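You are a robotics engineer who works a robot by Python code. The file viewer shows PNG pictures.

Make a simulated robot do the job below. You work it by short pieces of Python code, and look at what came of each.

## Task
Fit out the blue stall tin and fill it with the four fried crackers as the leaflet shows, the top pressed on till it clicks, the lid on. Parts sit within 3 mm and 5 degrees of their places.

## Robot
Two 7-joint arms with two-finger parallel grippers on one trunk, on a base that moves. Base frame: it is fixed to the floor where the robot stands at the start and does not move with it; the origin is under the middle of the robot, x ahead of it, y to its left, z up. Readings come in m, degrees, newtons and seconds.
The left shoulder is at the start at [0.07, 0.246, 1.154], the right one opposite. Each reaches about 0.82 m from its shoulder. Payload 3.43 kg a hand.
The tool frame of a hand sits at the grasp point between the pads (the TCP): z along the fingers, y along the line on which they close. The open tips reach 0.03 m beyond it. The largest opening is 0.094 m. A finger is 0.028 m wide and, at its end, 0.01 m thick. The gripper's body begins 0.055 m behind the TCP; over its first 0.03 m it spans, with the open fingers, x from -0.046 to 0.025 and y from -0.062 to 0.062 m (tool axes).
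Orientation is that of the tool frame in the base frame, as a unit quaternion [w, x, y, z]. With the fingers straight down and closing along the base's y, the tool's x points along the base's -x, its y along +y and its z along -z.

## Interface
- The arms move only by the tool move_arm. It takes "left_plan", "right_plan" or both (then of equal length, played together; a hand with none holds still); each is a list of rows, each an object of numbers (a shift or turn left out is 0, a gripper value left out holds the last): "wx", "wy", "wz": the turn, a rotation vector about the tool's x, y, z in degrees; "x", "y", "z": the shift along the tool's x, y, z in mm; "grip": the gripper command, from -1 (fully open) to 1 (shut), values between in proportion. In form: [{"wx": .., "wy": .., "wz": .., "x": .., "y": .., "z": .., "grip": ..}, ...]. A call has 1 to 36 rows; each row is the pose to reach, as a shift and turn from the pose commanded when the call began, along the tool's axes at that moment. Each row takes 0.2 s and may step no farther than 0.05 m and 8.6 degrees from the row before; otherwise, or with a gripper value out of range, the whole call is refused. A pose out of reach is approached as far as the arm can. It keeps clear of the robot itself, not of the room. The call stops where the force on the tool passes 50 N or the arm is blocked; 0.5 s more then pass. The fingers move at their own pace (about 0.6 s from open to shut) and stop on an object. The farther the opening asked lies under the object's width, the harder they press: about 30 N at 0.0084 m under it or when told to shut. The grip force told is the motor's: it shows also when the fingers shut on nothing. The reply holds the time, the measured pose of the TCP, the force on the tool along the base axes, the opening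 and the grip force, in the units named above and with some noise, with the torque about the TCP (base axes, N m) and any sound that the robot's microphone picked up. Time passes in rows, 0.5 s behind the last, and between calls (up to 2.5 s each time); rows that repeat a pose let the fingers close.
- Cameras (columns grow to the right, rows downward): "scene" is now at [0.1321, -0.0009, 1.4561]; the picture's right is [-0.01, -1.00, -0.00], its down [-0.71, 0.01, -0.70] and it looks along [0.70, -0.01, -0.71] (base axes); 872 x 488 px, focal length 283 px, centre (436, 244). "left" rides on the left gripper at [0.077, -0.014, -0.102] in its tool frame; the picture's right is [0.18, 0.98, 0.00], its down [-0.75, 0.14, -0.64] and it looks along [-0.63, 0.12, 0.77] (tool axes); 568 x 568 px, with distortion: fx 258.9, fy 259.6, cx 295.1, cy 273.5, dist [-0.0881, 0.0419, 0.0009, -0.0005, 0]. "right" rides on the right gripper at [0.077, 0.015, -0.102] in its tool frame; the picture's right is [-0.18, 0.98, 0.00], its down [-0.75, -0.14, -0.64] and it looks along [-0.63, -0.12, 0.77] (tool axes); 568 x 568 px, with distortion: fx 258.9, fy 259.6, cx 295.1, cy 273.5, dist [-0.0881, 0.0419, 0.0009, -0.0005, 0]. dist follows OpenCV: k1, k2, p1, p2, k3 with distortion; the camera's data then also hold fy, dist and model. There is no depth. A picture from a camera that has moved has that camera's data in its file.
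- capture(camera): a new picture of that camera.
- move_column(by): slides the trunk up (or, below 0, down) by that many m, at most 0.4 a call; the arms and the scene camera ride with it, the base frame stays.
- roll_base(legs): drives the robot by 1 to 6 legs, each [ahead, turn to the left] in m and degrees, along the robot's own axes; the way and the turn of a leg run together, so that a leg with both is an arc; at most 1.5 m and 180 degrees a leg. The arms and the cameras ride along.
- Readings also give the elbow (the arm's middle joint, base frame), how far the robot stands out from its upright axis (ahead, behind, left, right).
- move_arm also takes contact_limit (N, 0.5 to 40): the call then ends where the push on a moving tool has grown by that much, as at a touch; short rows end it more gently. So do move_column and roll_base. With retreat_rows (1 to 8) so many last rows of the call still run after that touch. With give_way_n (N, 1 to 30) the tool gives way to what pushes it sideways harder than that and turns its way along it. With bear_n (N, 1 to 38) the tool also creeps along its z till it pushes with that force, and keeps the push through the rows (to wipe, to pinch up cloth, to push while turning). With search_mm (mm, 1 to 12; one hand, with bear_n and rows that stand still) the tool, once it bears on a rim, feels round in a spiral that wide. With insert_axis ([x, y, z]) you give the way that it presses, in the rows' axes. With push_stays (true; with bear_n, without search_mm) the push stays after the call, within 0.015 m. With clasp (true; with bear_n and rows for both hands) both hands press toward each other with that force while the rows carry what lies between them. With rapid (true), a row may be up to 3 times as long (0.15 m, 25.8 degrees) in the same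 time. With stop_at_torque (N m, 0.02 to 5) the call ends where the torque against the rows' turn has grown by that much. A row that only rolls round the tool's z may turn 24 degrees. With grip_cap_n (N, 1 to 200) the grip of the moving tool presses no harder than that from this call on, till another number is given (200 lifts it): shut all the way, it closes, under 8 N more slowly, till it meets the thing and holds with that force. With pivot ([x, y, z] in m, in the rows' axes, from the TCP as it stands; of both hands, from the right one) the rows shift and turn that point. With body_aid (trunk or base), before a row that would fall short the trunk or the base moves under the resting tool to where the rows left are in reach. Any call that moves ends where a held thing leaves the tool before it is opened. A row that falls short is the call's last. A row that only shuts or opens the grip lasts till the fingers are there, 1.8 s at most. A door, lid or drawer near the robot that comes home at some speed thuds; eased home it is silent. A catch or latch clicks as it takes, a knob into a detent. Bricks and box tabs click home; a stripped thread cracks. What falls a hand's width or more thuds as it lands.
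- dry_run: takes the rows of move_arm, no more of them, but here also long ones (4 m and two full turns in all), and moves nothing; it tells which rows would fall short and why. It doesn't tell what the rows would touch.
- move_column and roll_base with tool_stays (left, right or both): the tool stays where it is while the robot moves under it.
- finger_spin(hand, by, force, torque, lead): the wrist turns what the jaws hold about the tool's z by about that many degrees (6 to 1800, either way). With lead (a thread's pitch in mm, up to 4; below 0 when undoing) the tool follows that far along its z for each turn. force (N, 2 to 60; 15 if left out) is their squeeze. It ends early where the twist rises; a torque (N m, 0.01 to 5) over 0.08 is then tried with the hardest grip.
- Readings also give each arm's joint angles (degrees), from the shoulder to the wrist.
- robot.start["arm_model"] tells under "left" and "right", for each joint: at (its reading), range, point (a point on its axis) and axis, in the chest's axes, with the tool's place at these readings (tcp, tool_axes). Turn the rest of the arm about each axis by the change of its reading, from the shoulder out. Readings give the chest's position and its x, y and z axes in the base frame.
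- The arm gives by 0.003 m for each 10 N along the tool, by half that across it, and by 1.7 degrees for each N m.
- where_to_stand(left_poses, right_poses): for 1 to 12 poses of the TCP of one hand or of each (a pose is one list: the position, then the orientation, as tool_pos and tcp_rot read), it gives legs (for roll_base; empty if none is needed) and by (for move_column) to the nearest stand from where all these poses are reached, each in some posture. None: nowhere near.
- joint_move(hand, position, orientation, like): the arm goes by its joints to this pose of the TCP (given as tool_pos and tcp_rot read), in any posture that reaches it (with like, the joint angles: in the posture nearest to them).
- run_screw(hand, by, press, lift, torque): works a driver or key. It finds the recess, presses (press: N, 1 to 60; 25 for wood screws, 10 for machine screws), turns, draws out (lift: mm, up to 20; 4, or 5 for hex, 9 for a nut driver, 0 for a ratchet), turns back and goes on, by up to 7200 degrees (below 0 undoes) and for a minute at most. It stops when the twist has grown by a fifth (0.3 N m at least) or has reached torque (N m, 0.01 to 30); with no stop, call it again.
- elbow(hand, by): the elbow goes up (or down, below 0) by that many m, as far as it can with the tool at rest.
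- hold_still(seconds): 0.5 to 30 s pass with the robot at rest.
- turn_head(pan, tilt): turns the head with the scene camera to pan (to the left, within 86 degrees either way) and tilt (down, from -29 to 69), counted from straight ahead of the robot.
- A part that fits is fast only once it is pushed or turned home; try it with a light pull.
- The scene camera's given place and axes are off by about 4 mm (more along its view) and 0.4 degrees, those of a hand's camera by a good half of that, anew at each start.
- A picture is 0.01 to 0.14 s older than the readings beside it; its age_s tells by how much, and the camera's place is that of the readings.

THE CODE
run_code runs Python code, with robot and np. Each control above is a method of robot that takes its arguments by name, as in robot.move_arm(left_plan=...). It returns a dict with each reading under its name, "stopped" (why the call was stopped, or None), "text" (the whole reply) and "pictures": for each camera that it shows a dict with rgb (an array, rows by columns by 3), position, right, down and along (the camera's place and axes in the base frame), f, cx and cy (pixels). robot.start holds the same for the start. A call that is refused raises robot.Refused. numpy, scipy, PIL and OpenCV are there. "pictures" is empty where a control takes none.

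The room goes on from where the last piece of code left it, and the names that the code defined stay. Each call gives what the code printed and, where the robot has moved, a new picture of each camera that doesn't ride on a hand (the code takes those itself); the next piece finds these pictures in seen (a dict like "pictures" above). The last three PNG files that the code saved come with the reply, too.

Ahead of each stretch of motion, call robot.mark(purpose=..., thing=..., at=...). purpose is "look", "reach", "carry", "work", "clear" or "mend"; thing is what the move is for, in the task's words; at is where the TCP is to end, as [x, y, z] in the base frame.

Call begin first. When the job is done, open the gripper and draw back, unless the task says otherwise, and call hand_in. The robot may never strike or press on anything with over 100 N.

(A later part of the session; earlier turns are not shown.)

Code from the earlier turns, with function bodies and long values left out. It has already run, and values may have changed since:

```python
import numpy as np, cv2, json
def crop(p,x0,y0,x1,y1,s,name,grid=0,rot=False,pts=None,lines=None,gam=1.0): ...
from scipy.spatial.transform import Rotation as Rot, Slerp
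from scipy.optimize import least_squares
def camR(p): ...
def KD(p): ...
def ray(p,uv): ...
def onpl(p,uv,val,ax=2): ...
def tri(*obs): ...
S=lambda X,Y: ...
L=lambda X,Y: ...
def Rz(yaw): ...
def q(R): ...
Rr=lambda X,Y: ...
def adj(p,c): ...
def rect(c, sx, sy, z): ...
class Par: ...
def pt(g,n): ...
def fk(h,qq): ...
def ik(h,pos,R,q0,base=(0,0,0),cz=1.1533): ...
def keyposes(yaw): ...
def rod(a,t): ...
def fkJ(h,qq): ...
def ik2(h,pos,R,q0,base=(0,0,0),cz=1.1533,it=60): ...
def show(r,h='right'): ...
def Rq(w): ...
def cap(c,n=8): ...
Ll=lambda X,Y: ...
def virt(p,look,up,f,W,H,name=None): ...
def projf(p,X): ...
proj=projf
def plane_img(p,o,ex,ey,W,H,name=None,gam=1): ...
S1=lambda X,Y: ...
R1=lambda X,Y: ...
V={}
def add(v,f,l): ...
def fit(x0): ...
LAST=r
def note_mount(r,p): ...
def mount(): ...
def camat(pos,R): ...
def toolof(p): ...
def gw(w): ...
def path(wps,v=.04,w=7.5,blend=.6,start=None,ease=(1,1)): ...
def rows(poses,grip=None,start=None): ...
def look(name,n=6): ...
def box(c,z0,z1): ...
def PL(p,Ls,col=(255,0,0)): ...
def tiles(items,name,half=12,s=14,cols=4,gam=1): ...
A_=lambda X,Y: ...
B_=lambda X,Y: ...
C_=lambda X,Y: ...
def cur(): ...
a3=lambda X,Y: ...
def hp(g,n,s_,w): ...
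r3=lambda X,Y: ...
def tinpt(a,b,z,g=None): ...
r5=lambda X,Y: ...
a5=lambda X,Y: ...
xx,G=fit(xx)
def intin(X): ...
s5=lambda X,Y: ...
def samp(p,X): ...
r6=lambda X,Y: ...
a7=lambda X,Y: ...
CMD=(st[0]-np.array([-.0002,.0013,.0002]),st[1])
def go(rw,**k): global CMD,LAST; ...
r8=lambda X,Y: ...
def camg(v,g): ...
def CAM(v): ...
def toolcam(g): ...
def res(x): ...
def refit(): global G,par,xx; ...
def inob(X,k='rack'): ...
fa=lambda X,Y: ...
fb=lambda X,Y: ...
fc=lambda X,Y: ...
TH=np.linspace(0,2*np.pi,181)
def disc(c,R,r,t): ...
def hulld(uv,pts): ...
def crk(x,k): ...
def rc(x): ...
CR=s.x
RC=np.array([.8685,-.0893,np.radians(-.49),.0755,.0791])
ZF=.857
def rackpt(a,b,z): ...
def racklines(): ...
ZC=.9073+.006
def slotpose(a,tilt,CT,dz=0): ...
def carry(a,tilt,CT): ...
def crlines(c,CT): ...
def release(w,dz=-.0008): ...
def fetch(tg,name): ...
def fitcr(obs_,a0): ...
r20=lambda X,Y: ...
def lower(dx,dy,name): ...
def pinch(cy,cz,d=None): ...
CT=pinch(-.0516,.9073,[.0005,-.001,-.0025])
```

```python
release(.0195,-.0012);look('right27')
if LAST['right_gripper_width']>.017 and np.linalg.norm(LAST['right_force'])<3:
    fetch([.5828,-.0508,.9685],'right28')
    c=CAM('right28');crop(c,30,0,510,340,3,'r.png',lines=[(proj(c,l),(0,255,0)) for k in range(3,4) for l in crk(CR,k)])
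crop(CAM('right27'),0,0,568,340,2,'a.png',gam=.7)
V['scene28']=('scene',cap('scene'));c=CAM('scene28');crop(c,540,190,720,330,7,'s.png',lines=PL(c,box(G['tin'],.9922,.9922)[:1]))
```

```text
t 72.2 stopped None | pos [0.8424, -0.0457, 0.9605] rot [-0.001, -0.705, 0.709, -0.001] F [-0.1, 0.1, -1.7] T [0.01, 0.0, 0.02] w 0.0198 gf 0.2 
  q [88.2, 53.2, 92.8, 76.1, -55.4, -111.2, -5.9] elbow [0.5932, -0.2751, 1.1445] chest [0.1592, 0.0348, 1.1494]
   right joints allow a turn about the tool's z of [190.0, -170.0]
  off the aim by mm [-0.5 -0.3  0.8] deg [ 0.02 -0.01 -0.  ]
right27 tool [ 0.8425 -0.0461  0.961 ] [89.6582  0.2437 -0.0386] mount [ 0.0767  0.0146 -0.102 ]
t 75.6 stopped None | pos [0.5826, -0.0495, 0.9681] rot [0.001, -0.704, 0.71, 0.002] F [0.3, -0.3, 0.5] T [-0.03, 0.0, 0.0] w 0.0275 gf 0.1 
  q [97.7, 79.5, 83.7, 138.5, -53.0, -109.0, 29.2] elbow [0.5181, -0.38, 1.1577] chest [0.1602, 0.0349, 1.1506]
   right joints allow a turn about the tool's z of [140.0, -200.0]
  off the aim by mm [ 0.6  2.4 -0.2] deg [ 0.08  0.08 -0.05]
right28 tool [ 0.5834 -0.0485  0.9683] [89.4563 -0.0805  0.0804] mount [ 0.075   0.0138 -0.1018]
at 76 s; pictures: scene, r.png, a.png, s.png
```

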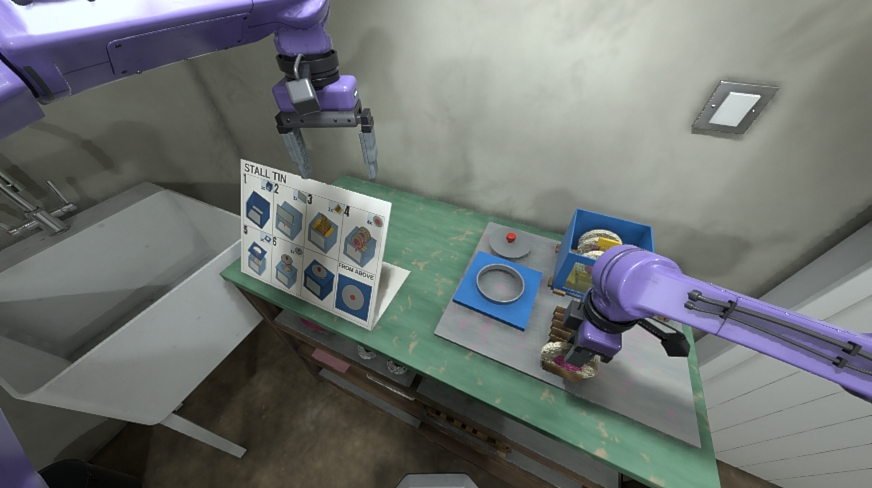

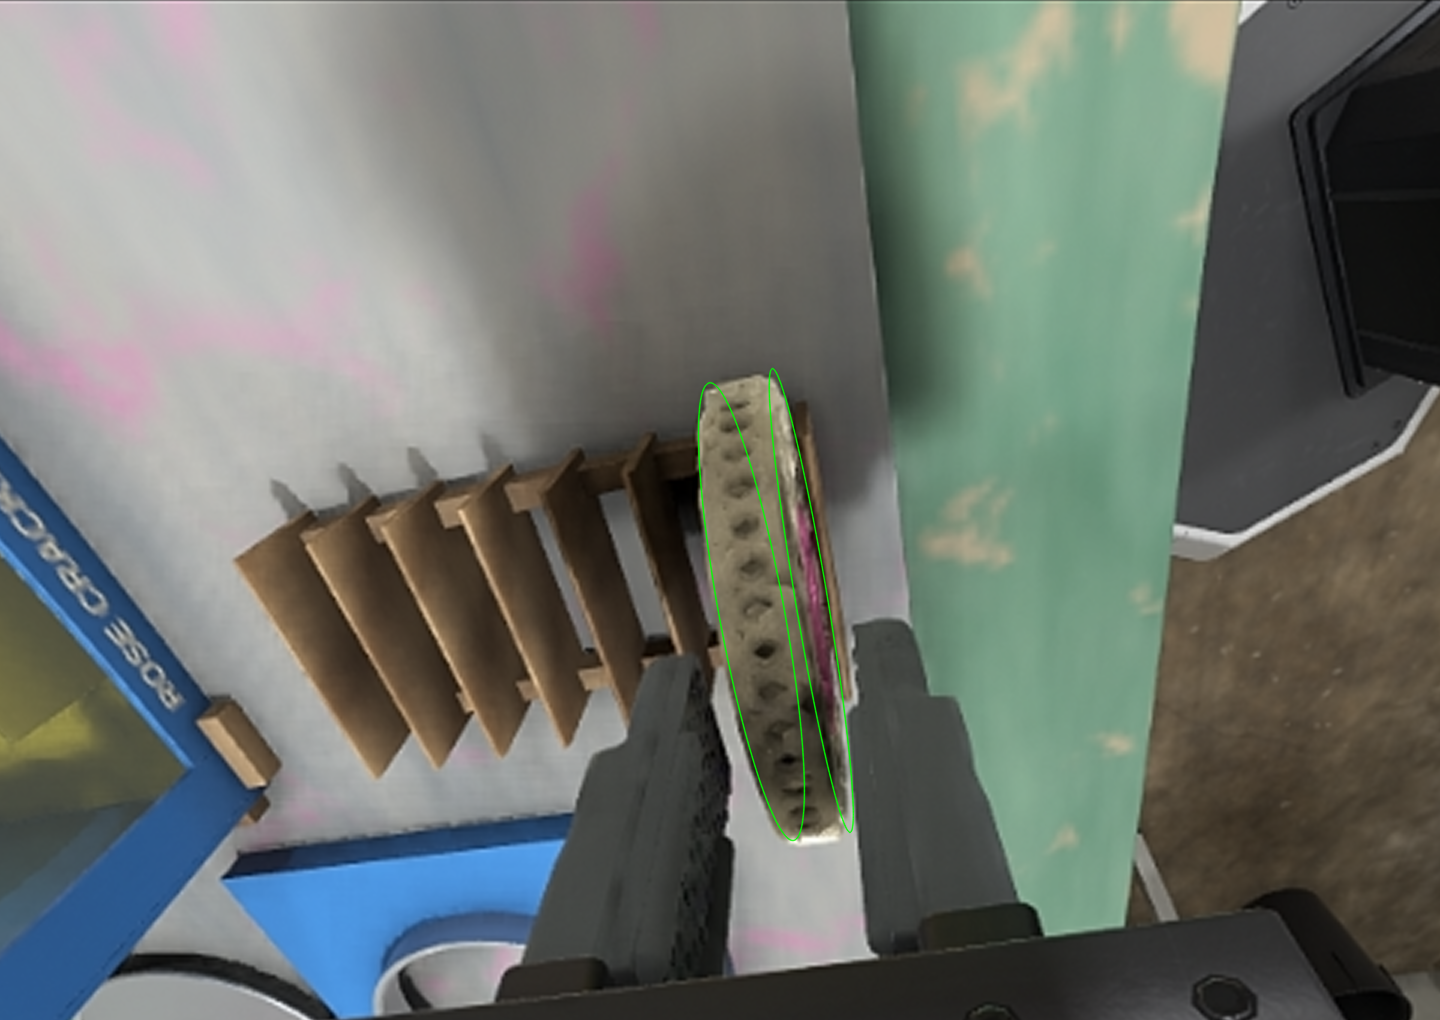

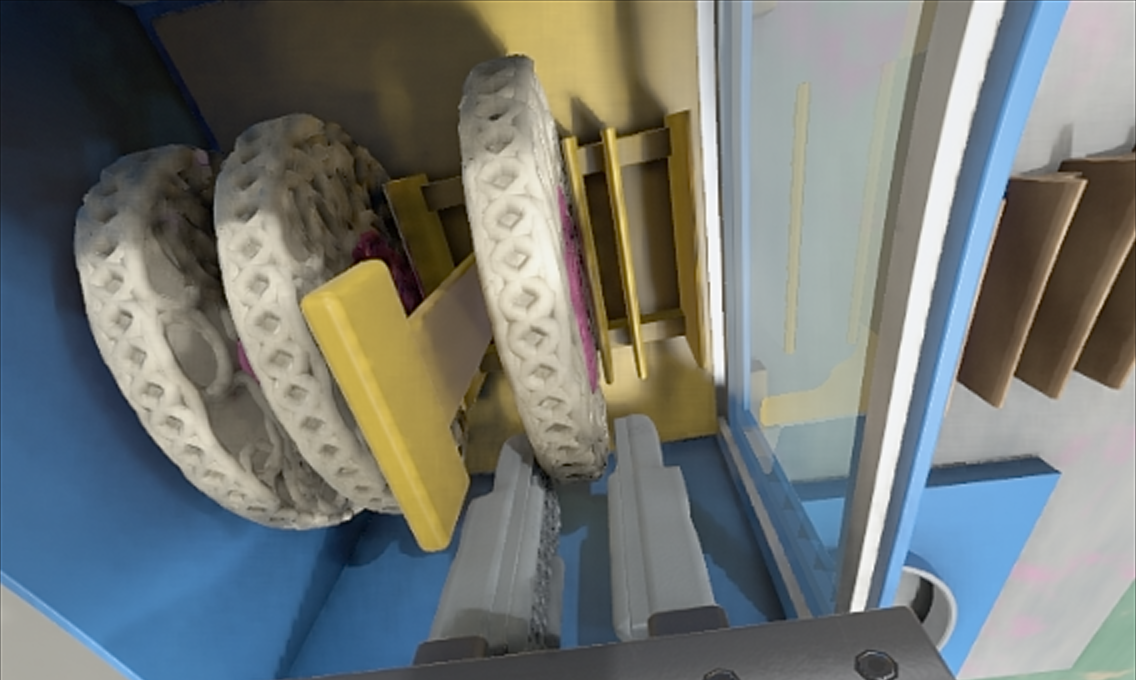

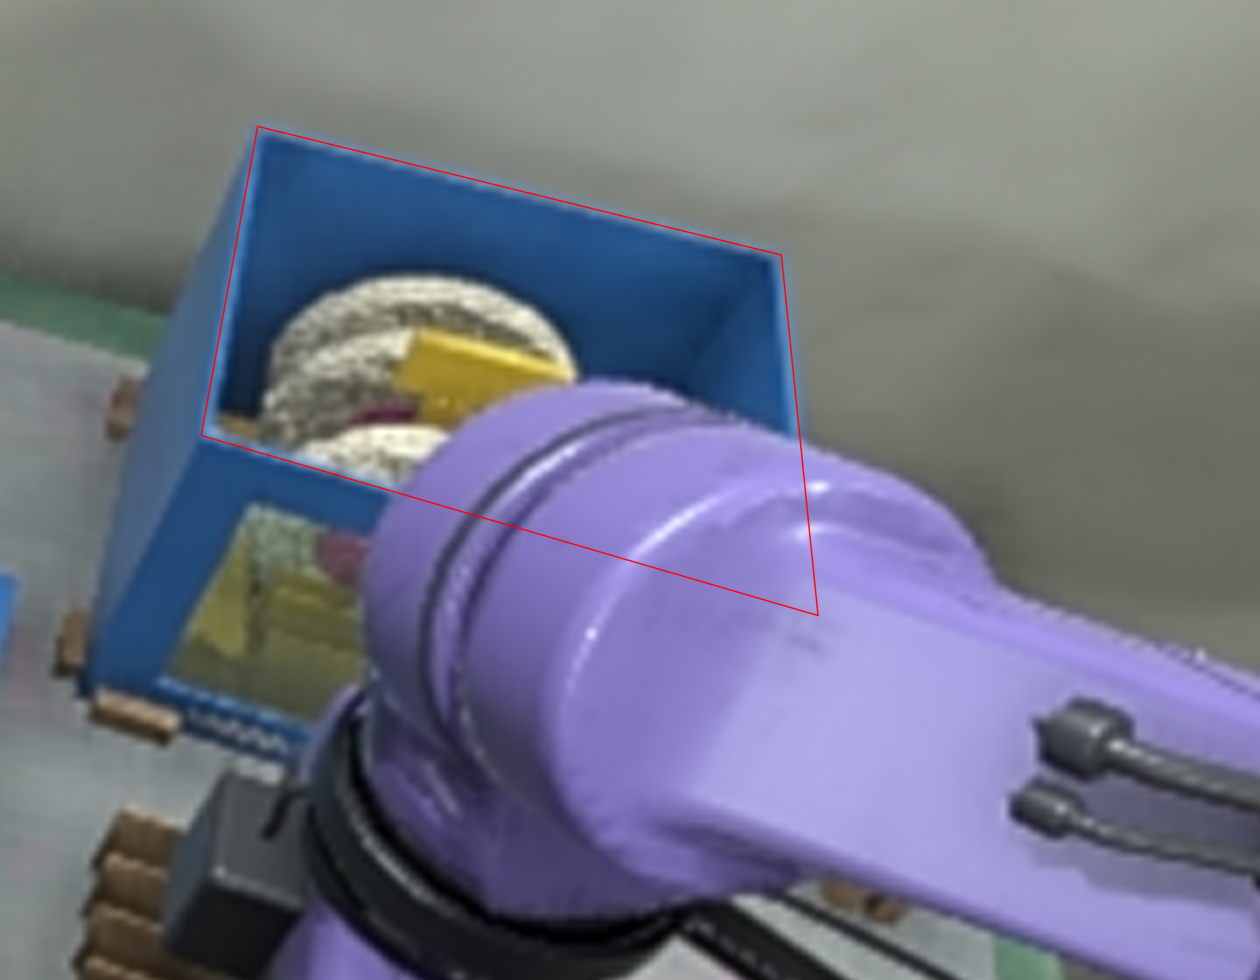

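```python
CT=pinch(-.0500,.907);look('right29')
if .012<LAST['right_gripper_width']<.017:
    rw,tg,d=carry(-.0557,.8,CT)
    if 'fall short' not in d:
        robot.mark(purpose='carry',thing='fried cracker',at=list(tg))
        go(rw);look('right30');c=CAM('right30')
        crop(c,0,0,440,350,3.2,'r.png',lines=PL(c,racklines())+crlines(c,CT)+PL(c,box(G['tin'],.9922,.9922)[:1]),gam=.7)
        st=cur();print(st[0]+st[1].apply(CT),rackpt(-.0555,0,0))
```

```text
t 76.7 stopped None | pos [0.5827, -0.0496, 0.9679] rot [0.0, -0.703, 0.711, 0.002] F [0.5, -0.1, 0.4] T [0.02, 0.01, -0.03] w 0.0147 gf 6.6 
  q [97.7, 79.5, 83.6, 138.5, -53.0, -108.9, 29.3] elbow [0.5181, -0.38, 1.1577] chest [0.16, 0.0349, 1.1506]
   left_mean force [0.19, -0.04, -0.1]
   right_mean force [0.11, 0.17, 0.23]
   right joints allow a turn about the tool's z of [140.0, -200.0]
  off the aim by mm [-1.1  1.6 -0.6] deg [ 0.13  0.16 -0.18]
[0.0015 0.     0.0609]
right29 tool [ 0.5819 -0.0487  0.9679] [89.3095 -0.1458  0.1744] mount [ 0.0754  0.0154 -0.1014]
[[-283.0, -127.0], [-283.0, -106.0], [-282.0, -72.0], [-279.0, -36.0], [-259.0, -11.0], [-226.0, 5.0], [-192.0, 17.0], [-159.0, 20.0], [-126.0, 20.0], [-94.0, 20.0], [-65.0, 17.0], [-54.0, 1.0], [-53.0, -23.0], [-53.0, -45.0], [-53.0, -66.0], [-53.0, -84.0], [-53.0, -89.0]]
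every row is in reach
t 80.6 stopped None | pos [0.8143, -0.0838, 1.0137] rot [-0.005, -0.703, 0.711, 0.006] F [-0.2, 0.1, -0.5] T [-0.04, -0.02, 0.01] w 0.0147 gf 6.5 
  q [90.2, 62.2, 98.3, 85.7, -47.3, -122.8, 1.5] elbow [0.5746, -0.3122, 1.1532] chest [0.1601, 0.035, 1.1502]
   right joints allow a turn about the tool's z of [180.0, -200.0]
  off the aim by mm [-1.1  0.7 -0.1] deg [ 0.04  0.07 -0.12]
right30 tool [ 0.8131 -0.0851  1.0141] [89.394  -0.0381  0.8724] mount [ 0.0776  0.0158 -0.1018]
[ 0.8121 -0.0865  0.9532] [ 0.813  -0.0873  0.857 ]
at 81 s; pictures: scene, r.png
```

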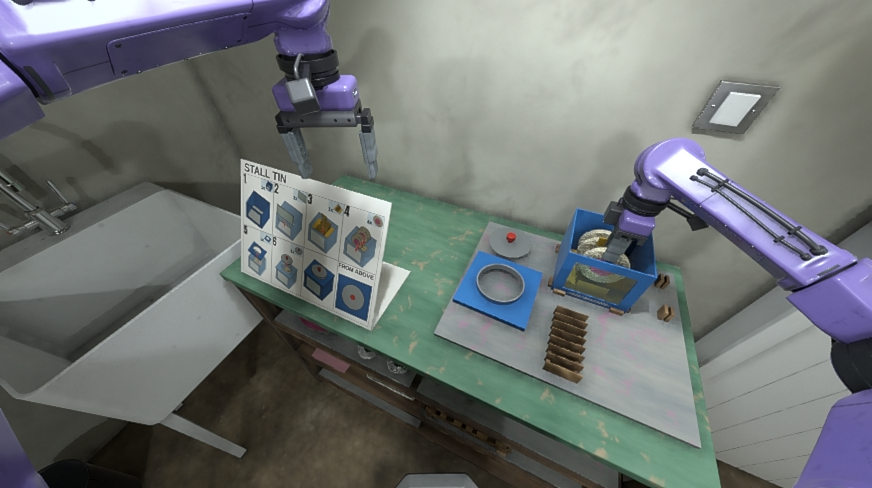

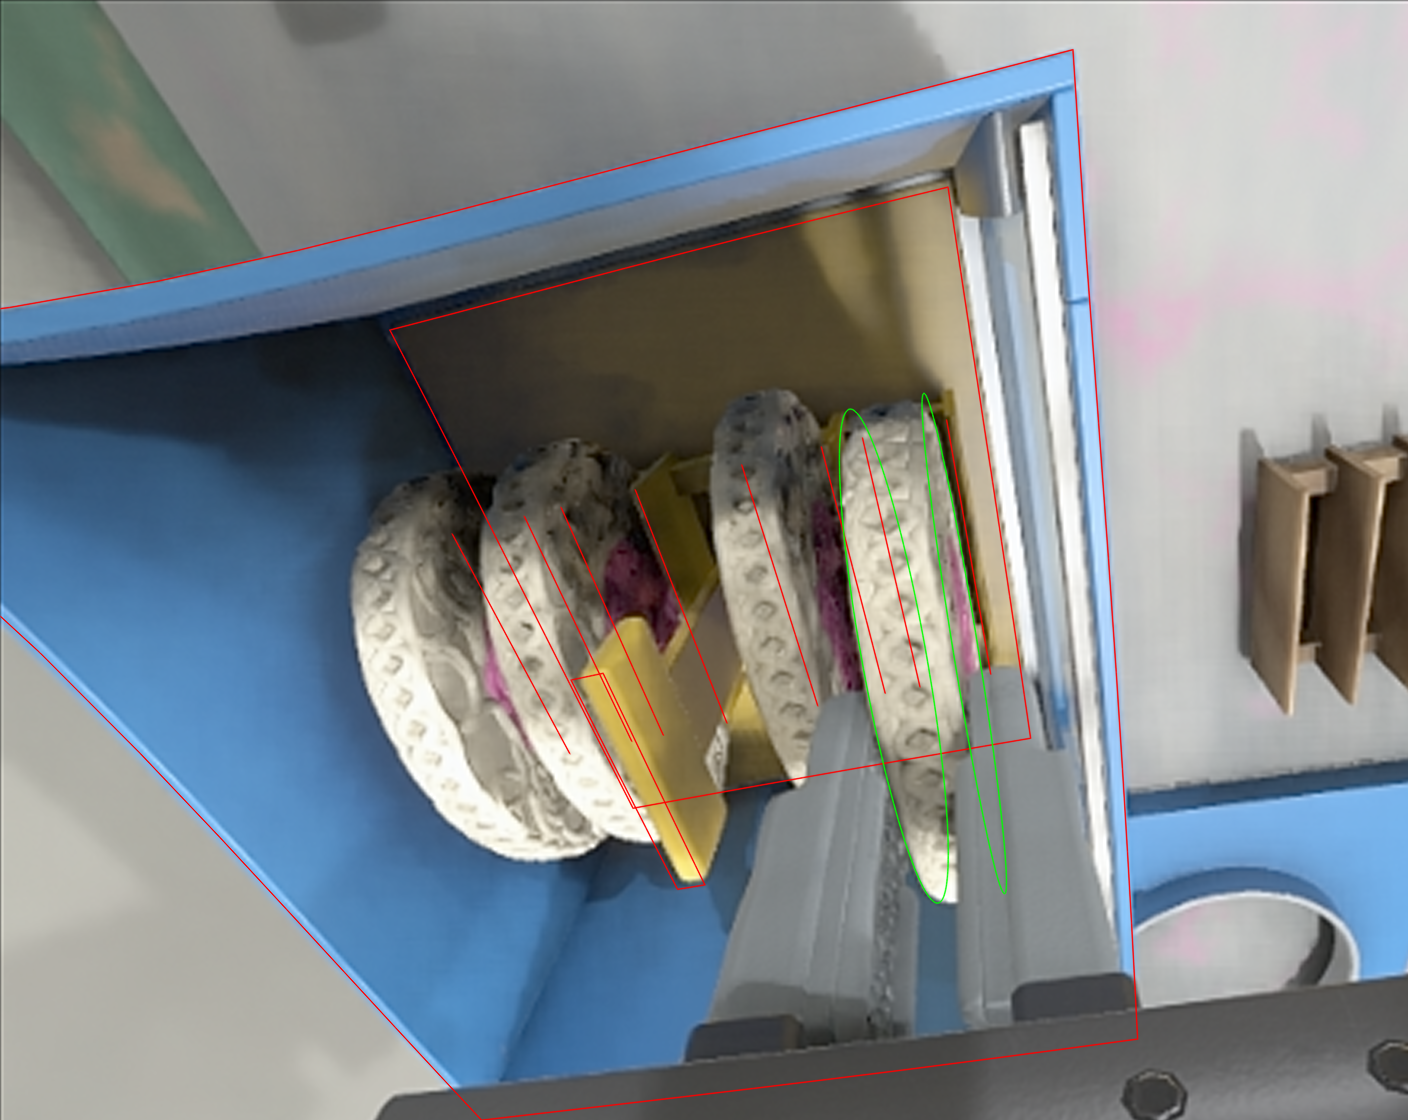

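```python
lower(0,-.0018,'right31')
c=CAM('right31');crop(c,0,0,440,350,3.2,'r.png',gam=.7)
```

```text
t 83.5 stopped stopped in row 12 (right hand): the force on the tool changed by as much as was asked; the commanded pose now lies on the row's line, as far along as the tool got | pos [0.8152, -0.0873, 0.975] rot [-0.005, -0.703, 0.711, 0.006] F [-0.3, 0.7, 0.1] T [0.02, 0.0, 0.03] w 0.0146 gf 5.8 
  q [86.5, 63.0, 96.9, 86.3, -52.6, -115.6, -2.9] elbow [0.5692, -0.3127, 1.1436] chest [0.1601, 0.035, 1.1502]
   right joints allow a turn about the tool's z of [180.0, -180.0]
   stopped in row 12 (right hand) the force on the tool changed by as much as was asked; the commanded pose now lies on the row's line, as far along as the tool got
  off the aim by mm [ 1.4 -0.2  5.1] deg [ 0.16  0.07 -0.04]
right31 tool [ 0.8154 -0.0878  0.9748] [89.4423 -0.1689  0.8891] mount [ 0.077   0.0143 -0.1011]
[ 0.8144 -0.089   0.914 ]
at 84 s; pictures: scene, r.png
```

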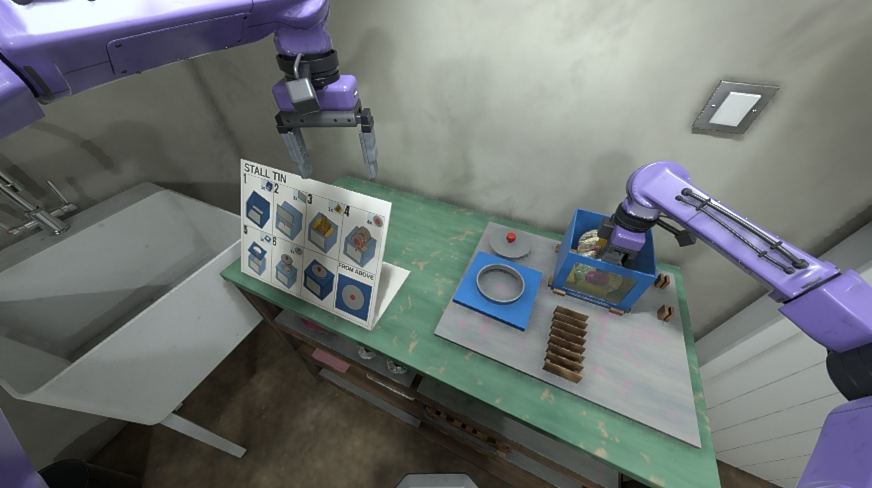

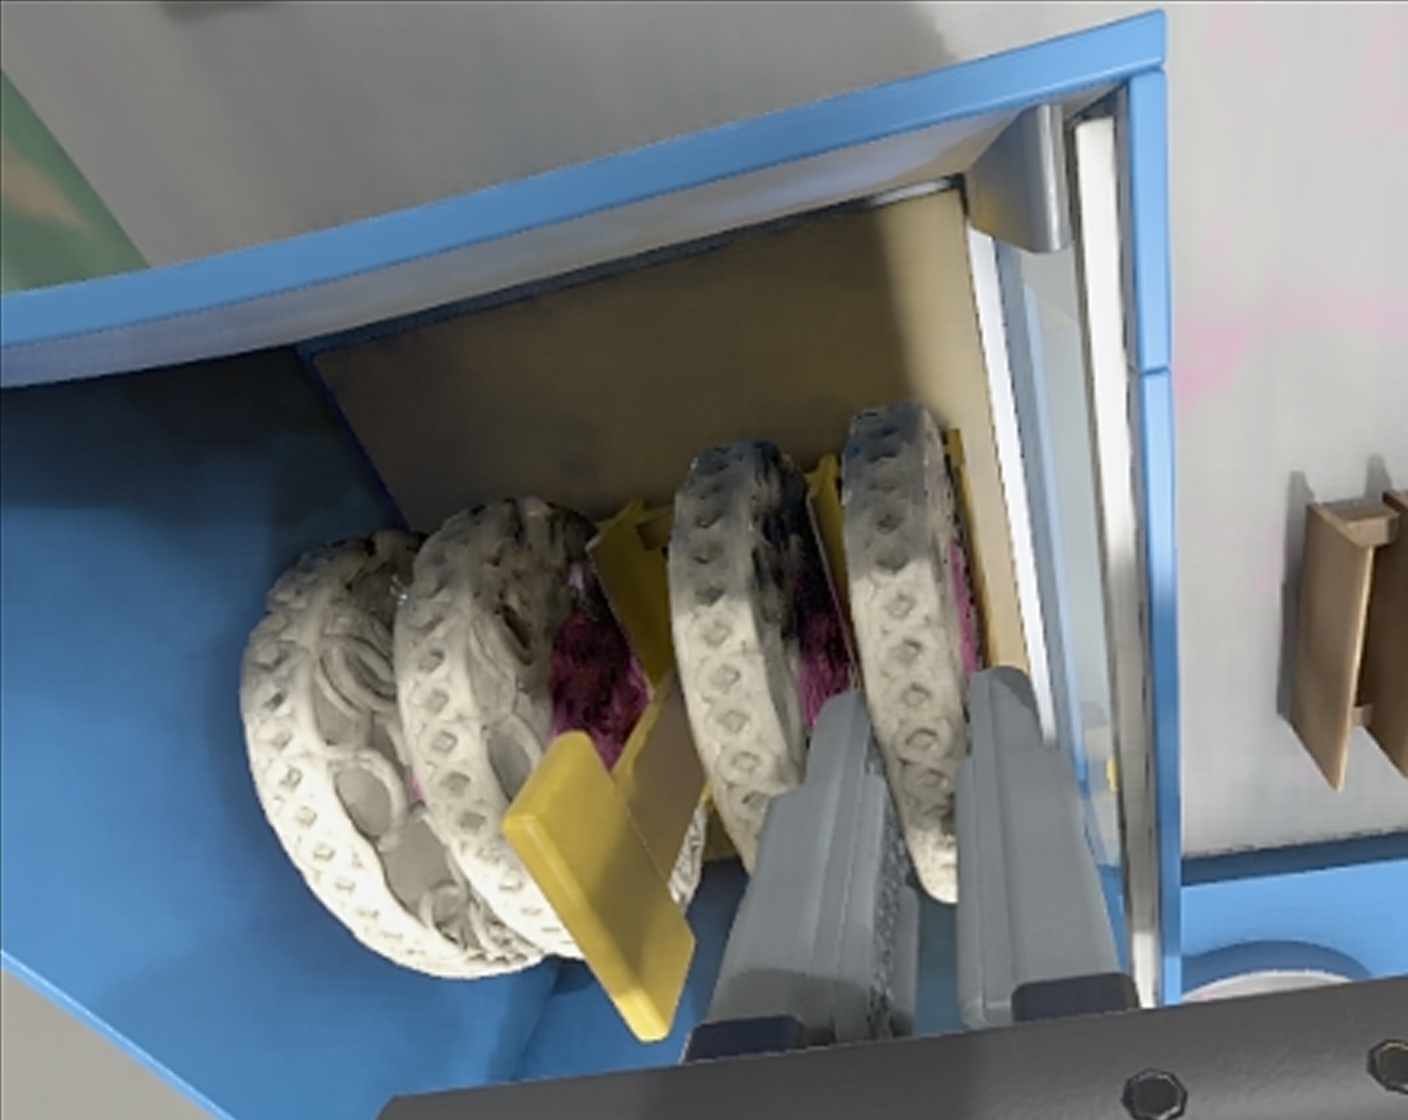

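```python
release(.019,-.0006);look('right32')
crop(CAM('left1'),0,0,200,250,5.5,'a.png',grid=10)
crop(CAM('right23'),40,225,310,345,5.5,'b.png',grid=10)
crop(CAM('right10'),320,185,470,300,9,'c.png',grid=10)
```

```text
t 84.2 stopped None | pos [0.8139, -0.0883, 0.975] rot [-0.005, -0.703, 0.711, 0.006] F [0.1, 0.5, -1.3] T [0.0, -0.05, 0.0] w 0.0183 gf 0.1 
  q [86.5, 63.2, 96.9, 86.5, -52.7, -115.5, -2.9] elbow [0.5704, -0.321, 1.145] chest [0.1601, 0.0349, 1.1502]
   right joints allow a turn about the tool's z of [180.0, -180.0]
  off the aim by mm [-1.1 -0.2  1.3] deg [ 0.03 -0.04 -0.11]
right32 tool [ 0.8143 -0.0879  0.9755] [89.3314 -0.1979  0.8463] mount [ 0.0762  0.0143 -0.1017]
at 84 s; pictures: scene, a.png, b.png, c.png
```

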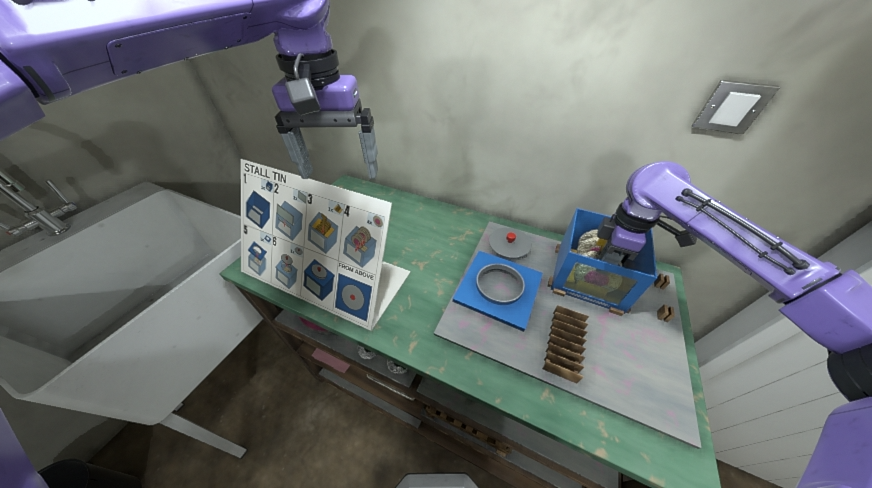

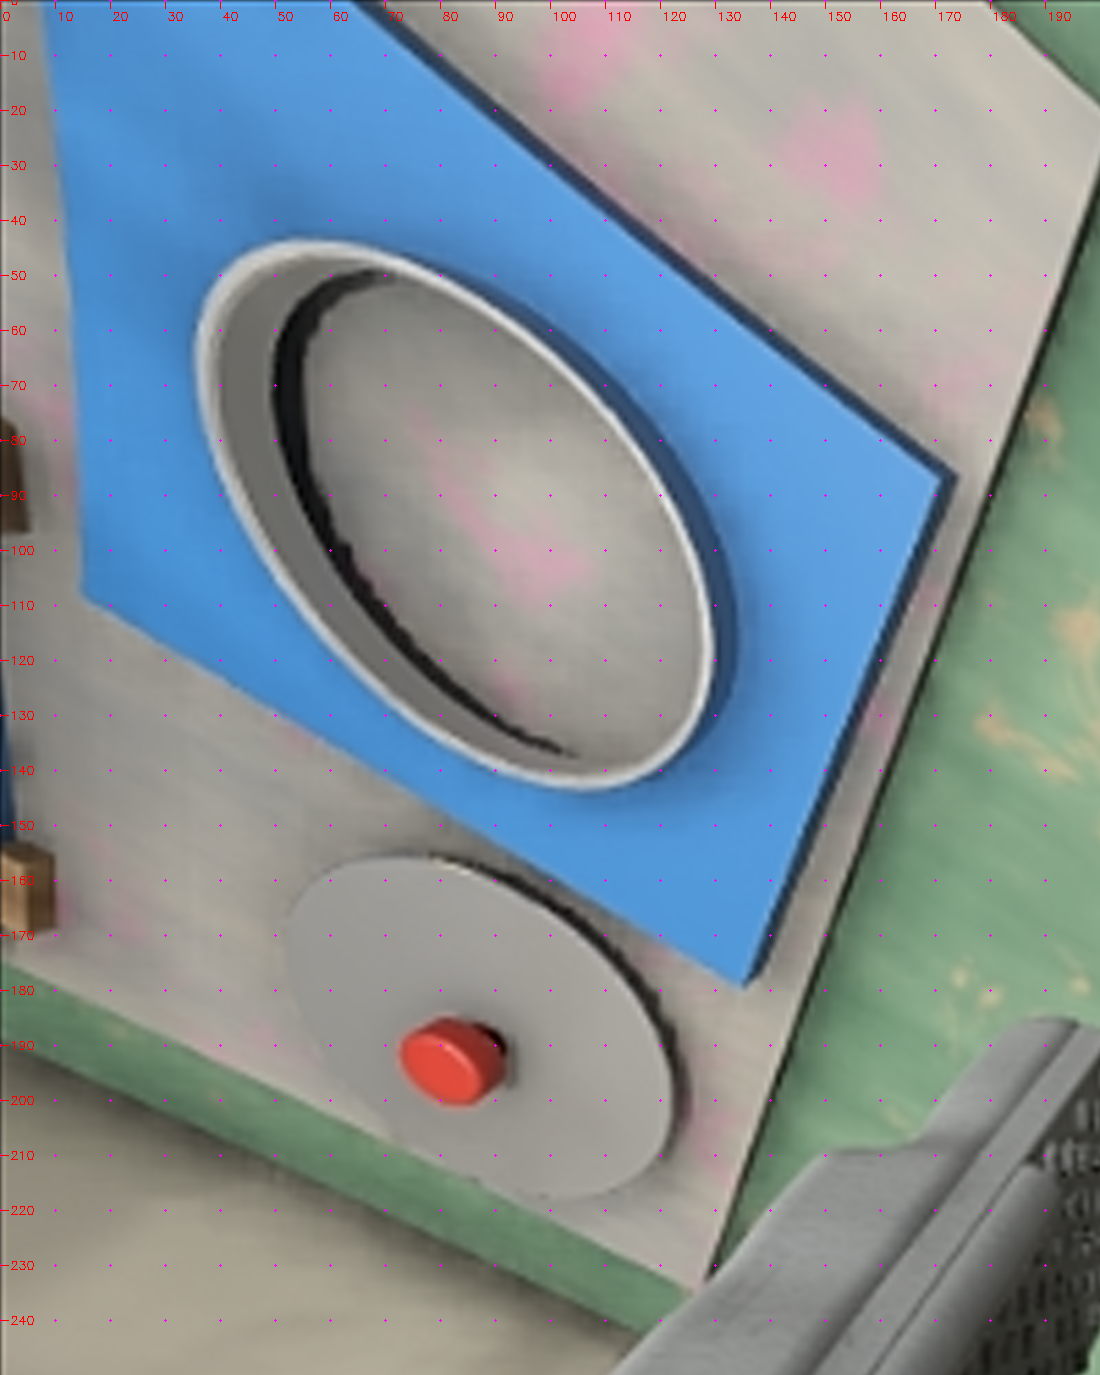

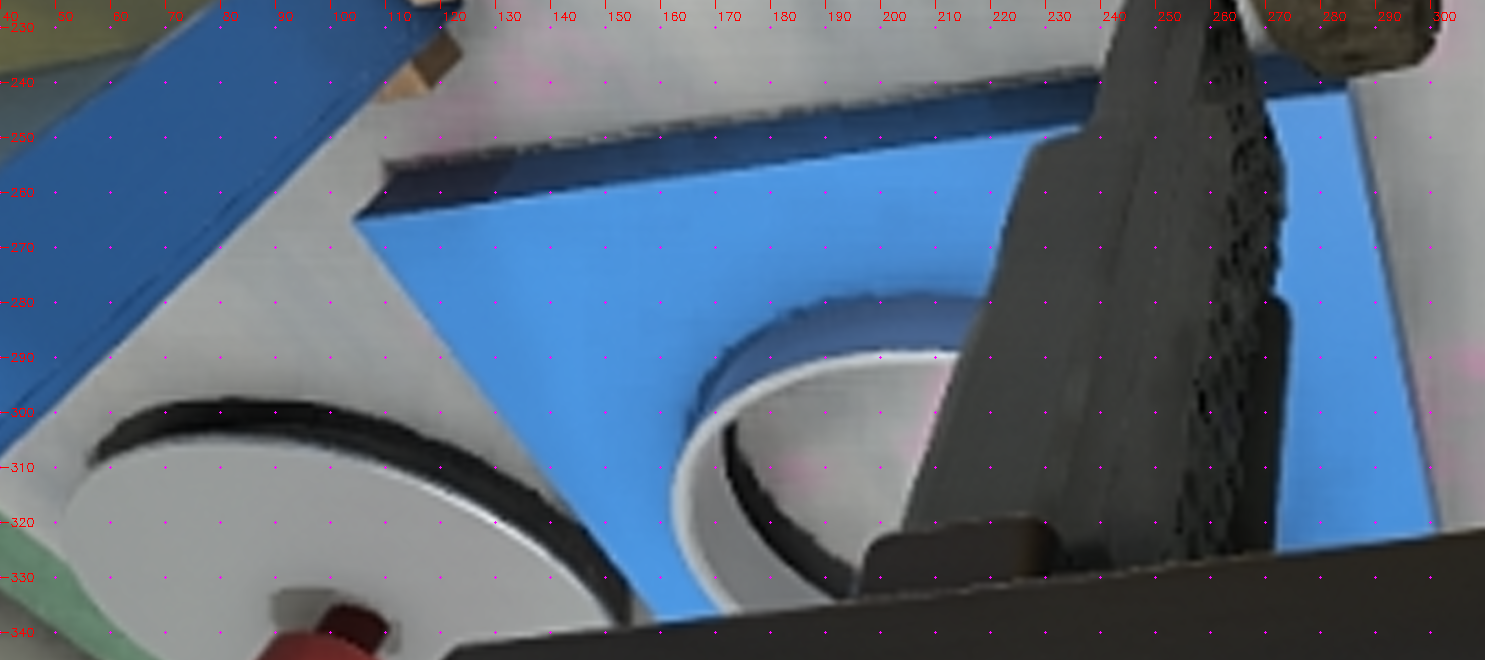

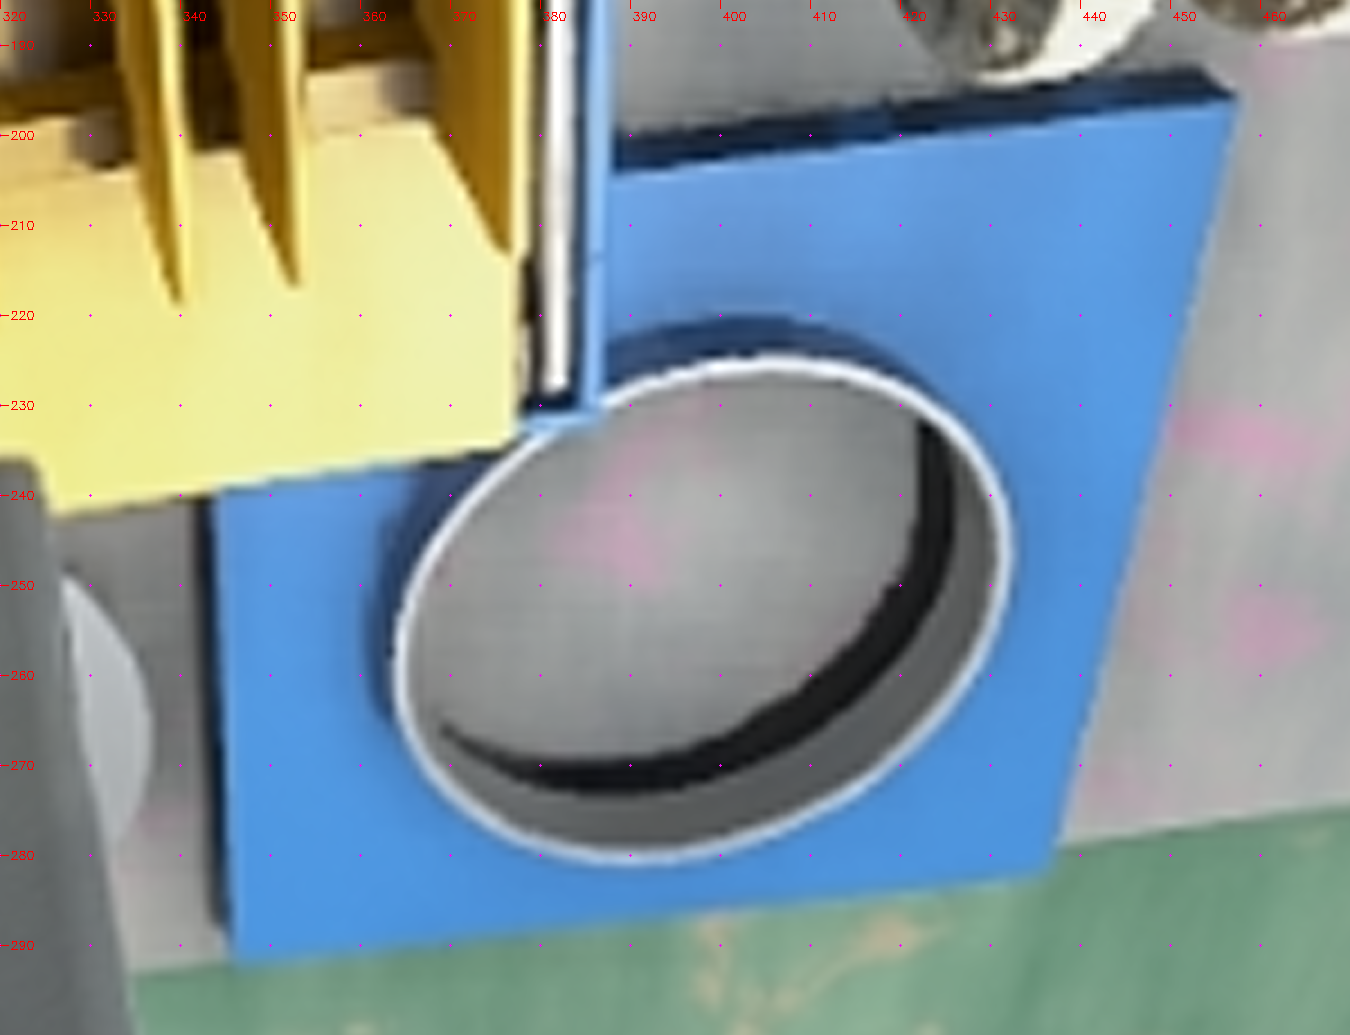

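```python
la=lambda X,Y:(X/5.5,Y/5.5);lb=lambda X,Y:(40+X/5.5,225+Y/5.5);lc=lambda X,Y:(320+X/9,185+Y/9)
def circ(c,r,R=None):
    P_=np.c_[r*np.cos(TH),r*np.sin(TH),0*TH];return np.array(c)+(R.apply(P_) if R is not None else P_)
def fitc(obs_,x0,zp=None):
    def f(x): return np.concatenate([hulld(proj(CAM(v),circ(x[:3],x[3])),[fn(*a) for a in pts]) for v,fn,pts in obs_]+([[(x[2]-zp)/.0005]] if zp else []))
    s=least_squares(f,x0,x_scale=1e-3);print(s.x,round(s.fun.std(),2));return s.x
print('collar outer');COL=fitc([('left1',la,[(305,239),(194,360),(255,550),(400,735),(585,792),(715,650),(650,440),(480,288)]),('right23',lb,[(920,351),(760,381),(672,505),(700,590)]),('right10',lc,[(780,354),(950,410),(1014,550),(930,745),(650,866),(460,815),(393,670),(450,505)])],[.73,.118,.88,.054])
print('collar inner');fitc([('left1',la,[(315,254),(216,370),(275,545),(410,720),(585,775),(702,650),(640,447),(470,298)]),('right23',lb,[(920,364),(770,396),(691,505),(725,595)]),('right10',lc,[(780,373),(940,425),(997,550),(918,735),(650,850),(472,803),(411,670),(462,517)])],COL,COL[2])
print('lid');LID=fitc([('left1',la,[(400,856),(286,950),(540,912),(650,1020),(675,1110),(590,1198)]),('right23',lb,[(220,434),(90,475),(68,540),(400,468),(540,550)]),('right10',lc,[(70,580),(152,720),(125,820)]),('left0',L,[(945,925),(1040,859),(1140,945),(1045,1010)])],[.895,.132,.865,.057])
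print('top corners',[inob(onpl(CAM(v),uv,.8673),'top') for v,uv in[('right23',lb(353,219)),('right23',lb(1348,91)),('right10',lc(1239,97)),('right10',lc(1052,877)),('right10',lc(231,968))]],inob(onpl(CAM('right23'),lb(386,166),.853),'top'),inob(onpl(CAM('right10'),lc(1200,67),.853),'top'))
print(tri((CAM('left1'),la(440,1070)),(CAM('left0'),L(1039,965)),(CAM('right2'),C_(1472,97))))
c=CAM('right32');crop(c,50,90,380,340,4.4,'r.png',gam=.7,lines=[(proj(c,l),(0,255,0)) for a in(-.0555,-.0245,.0245,.0555) for l in disc(rackpt(a,0,ZC-ZF),Rot.from_euler('z',RC[2]),.0498,.013)]+PL(c,racklines()[-1:]))
```

```text
collar outer
[0.7308 0.1185 0.8821 0.0595] 0.79
collar inner
[0.7301 0.1183 0.8819 0.0558] 0.68
lid
[0.8971 0.1314 0.8626 0.0609] 0.45
top corners [array([ 88.6, -89.7,  14.3]), array([-88.6, -89. ,  14.3]), array([-87.6, -88.9,  14.3]), array([-88.8,  89.4,  14.3]), array([90.3, 89.6, 14.3])] [ 90. -91.  -0.] [-87.8 -88.4  -0. ]
(array([0.8981, 0.1303, 0.8857]), [array([0.8, 0.1]), array([-0.6,  0.1]), array([0.6, 0. ])])
at 84 s; pictures: r.png
```

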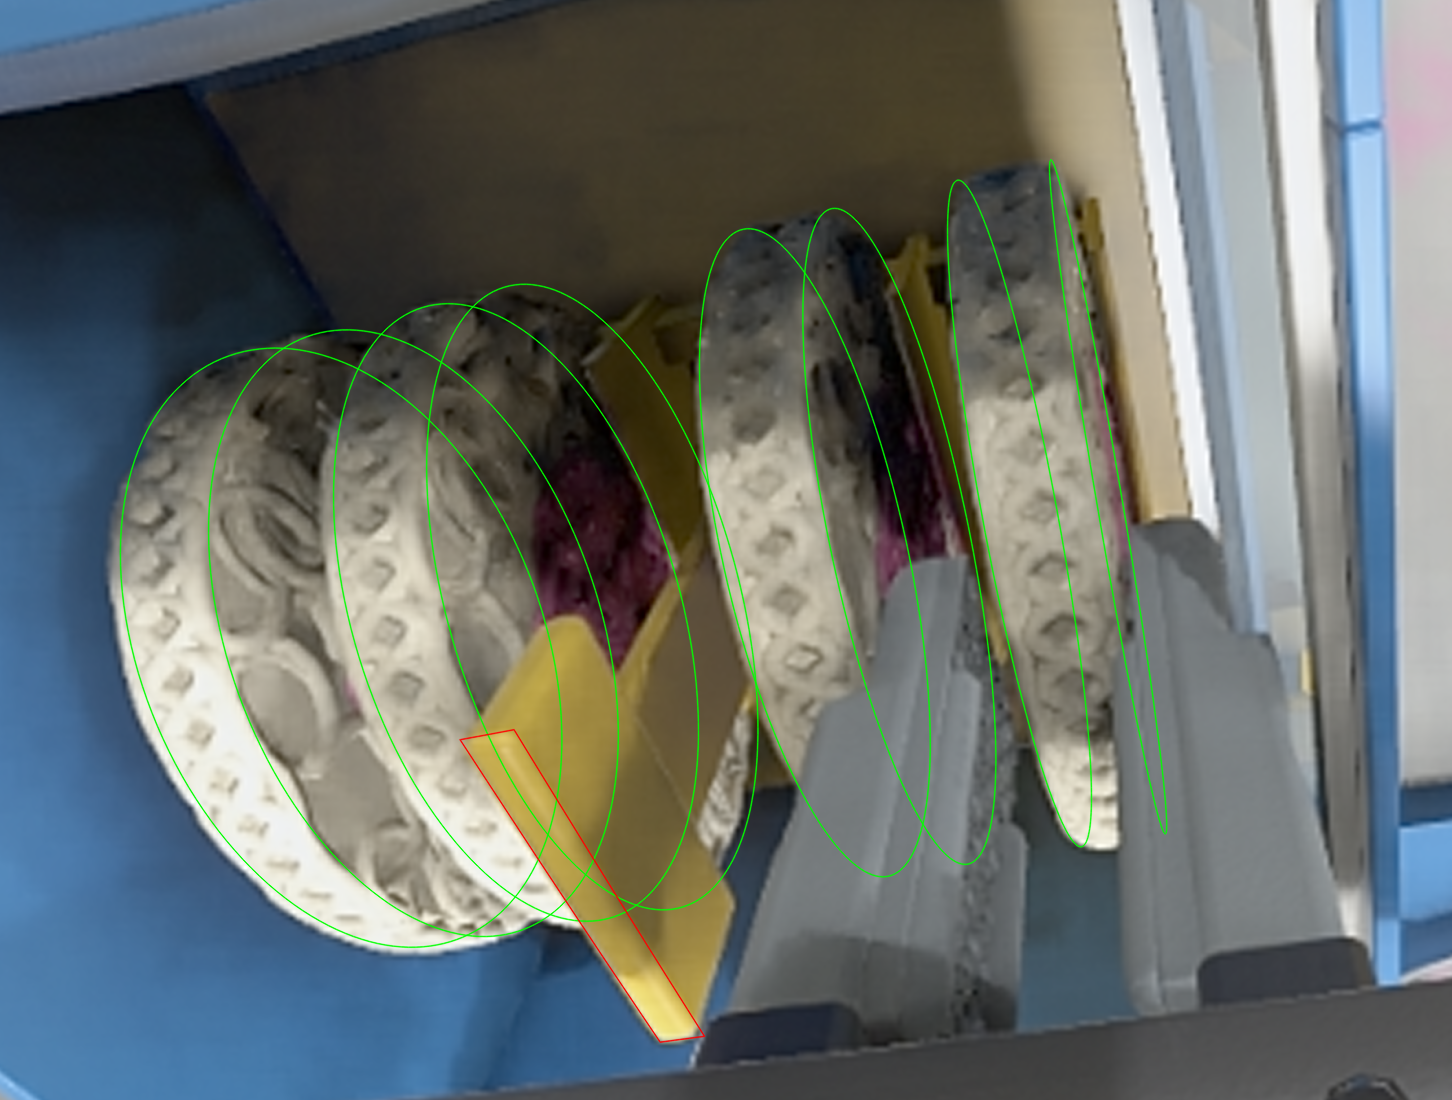

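```python
ty=G['top'][2];tg=np.r_[np.array([.7305,.1183])-.0566*np.array([np.cos(ty),np.sin(ty)]),.920];Rt=Rz(90+np.degrees(ty))
ps_=path([(CMD[0]-CMD[1].apply([0,0,.02]),CMD[1],.018),(CMD[0]-CMD[1].apply([0,0,.074]),CMD[1],.03),([.745,-.02,1.046],Rz(88.5)),(tg+[.002,-.006,.035],Rt),(tg,Rt,.02)],start=CMD,blend=.5)
print([intin(p_+R_.apply([0,0,.03])).round().tolist() for p_,R_ in ps_])
i0=[i for i,(p_,_) in enumerate(ps_) if p_[2]>1.035][0]+1
rw=rows(ps_,start=CMD,grip=lambda i,n:gw(.026) if i>=i0 else None);d=robot.dry_run(right_plan=rw)['text'];print(d)
if 'fall short' not in d:
    robot.mark(purpose='reach',thing='top',at=list(tg));go(rw,grip_cap_n=200);look('right33');c=CAM('right33')
    crop(c,0,0,440,350,3.3,'r.png',lines=PL(c,box(G['top'],.8673,.8673)[:1])+[proj(c,circ([.7305,.1183,.882],r_)) for r_ in(.056,.059)])
    V['scene33']=('scene',cap('scene'));V['left33']=('left',cap('left'))
    crop(CAM('scene33'),425,175,725,385,4.6,'s.png')
```

```text
[[-50.0, 0.0, -41.0], [-50.0, 0.0, -23.0], [-50.0, 0.0, 3.0], [-58.0, 8.0, 23.0], [-82.0, 30.0, 25.0], [-108.0, 56.0, 23.0], [-129.0, 83.0, 12.0], [-144.0, 112.0, -6.0], [-159.0, 140.0, -26.0], [-174.0, 168.0, -45.0], [-188.0, 194.0, -64.0], [-192.0, 204.0, -83.0], [-194.0, 207.0, -98.0], [-194.0, 208.0, -102.0]]
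every row is in reach
t 87.5 stopped None | pos [0.6742, 0.1224, 0.9212] rot [0.001, -0.691, 0.723, -0.002] F [0.5, -0.1, -0.2] T [-0.02, -0.01, -0.03] w 0.0267 gf 0.0 
  q [85.4, 40.0, 89.4, 99.8, -60.8, -105.6, 30.6] elbow [0.6141, -0.2056, 1.1293] chest [0.1601, 0.0353, 1.1496]
   right joints allow a turn about the tool's z of [210.0, -230.0]
  off the aim by mm [-0.4  0.4  0.9] deg [-0.13 -0.14  0.2 ]
right33 tool [0.6736 0.1215 0.9209] [87.4047  0.1195 -0.1473] mount [ 0.0772  0.015  -0.1012]
at 88 s; pictures: scene, r.png, s.png
```

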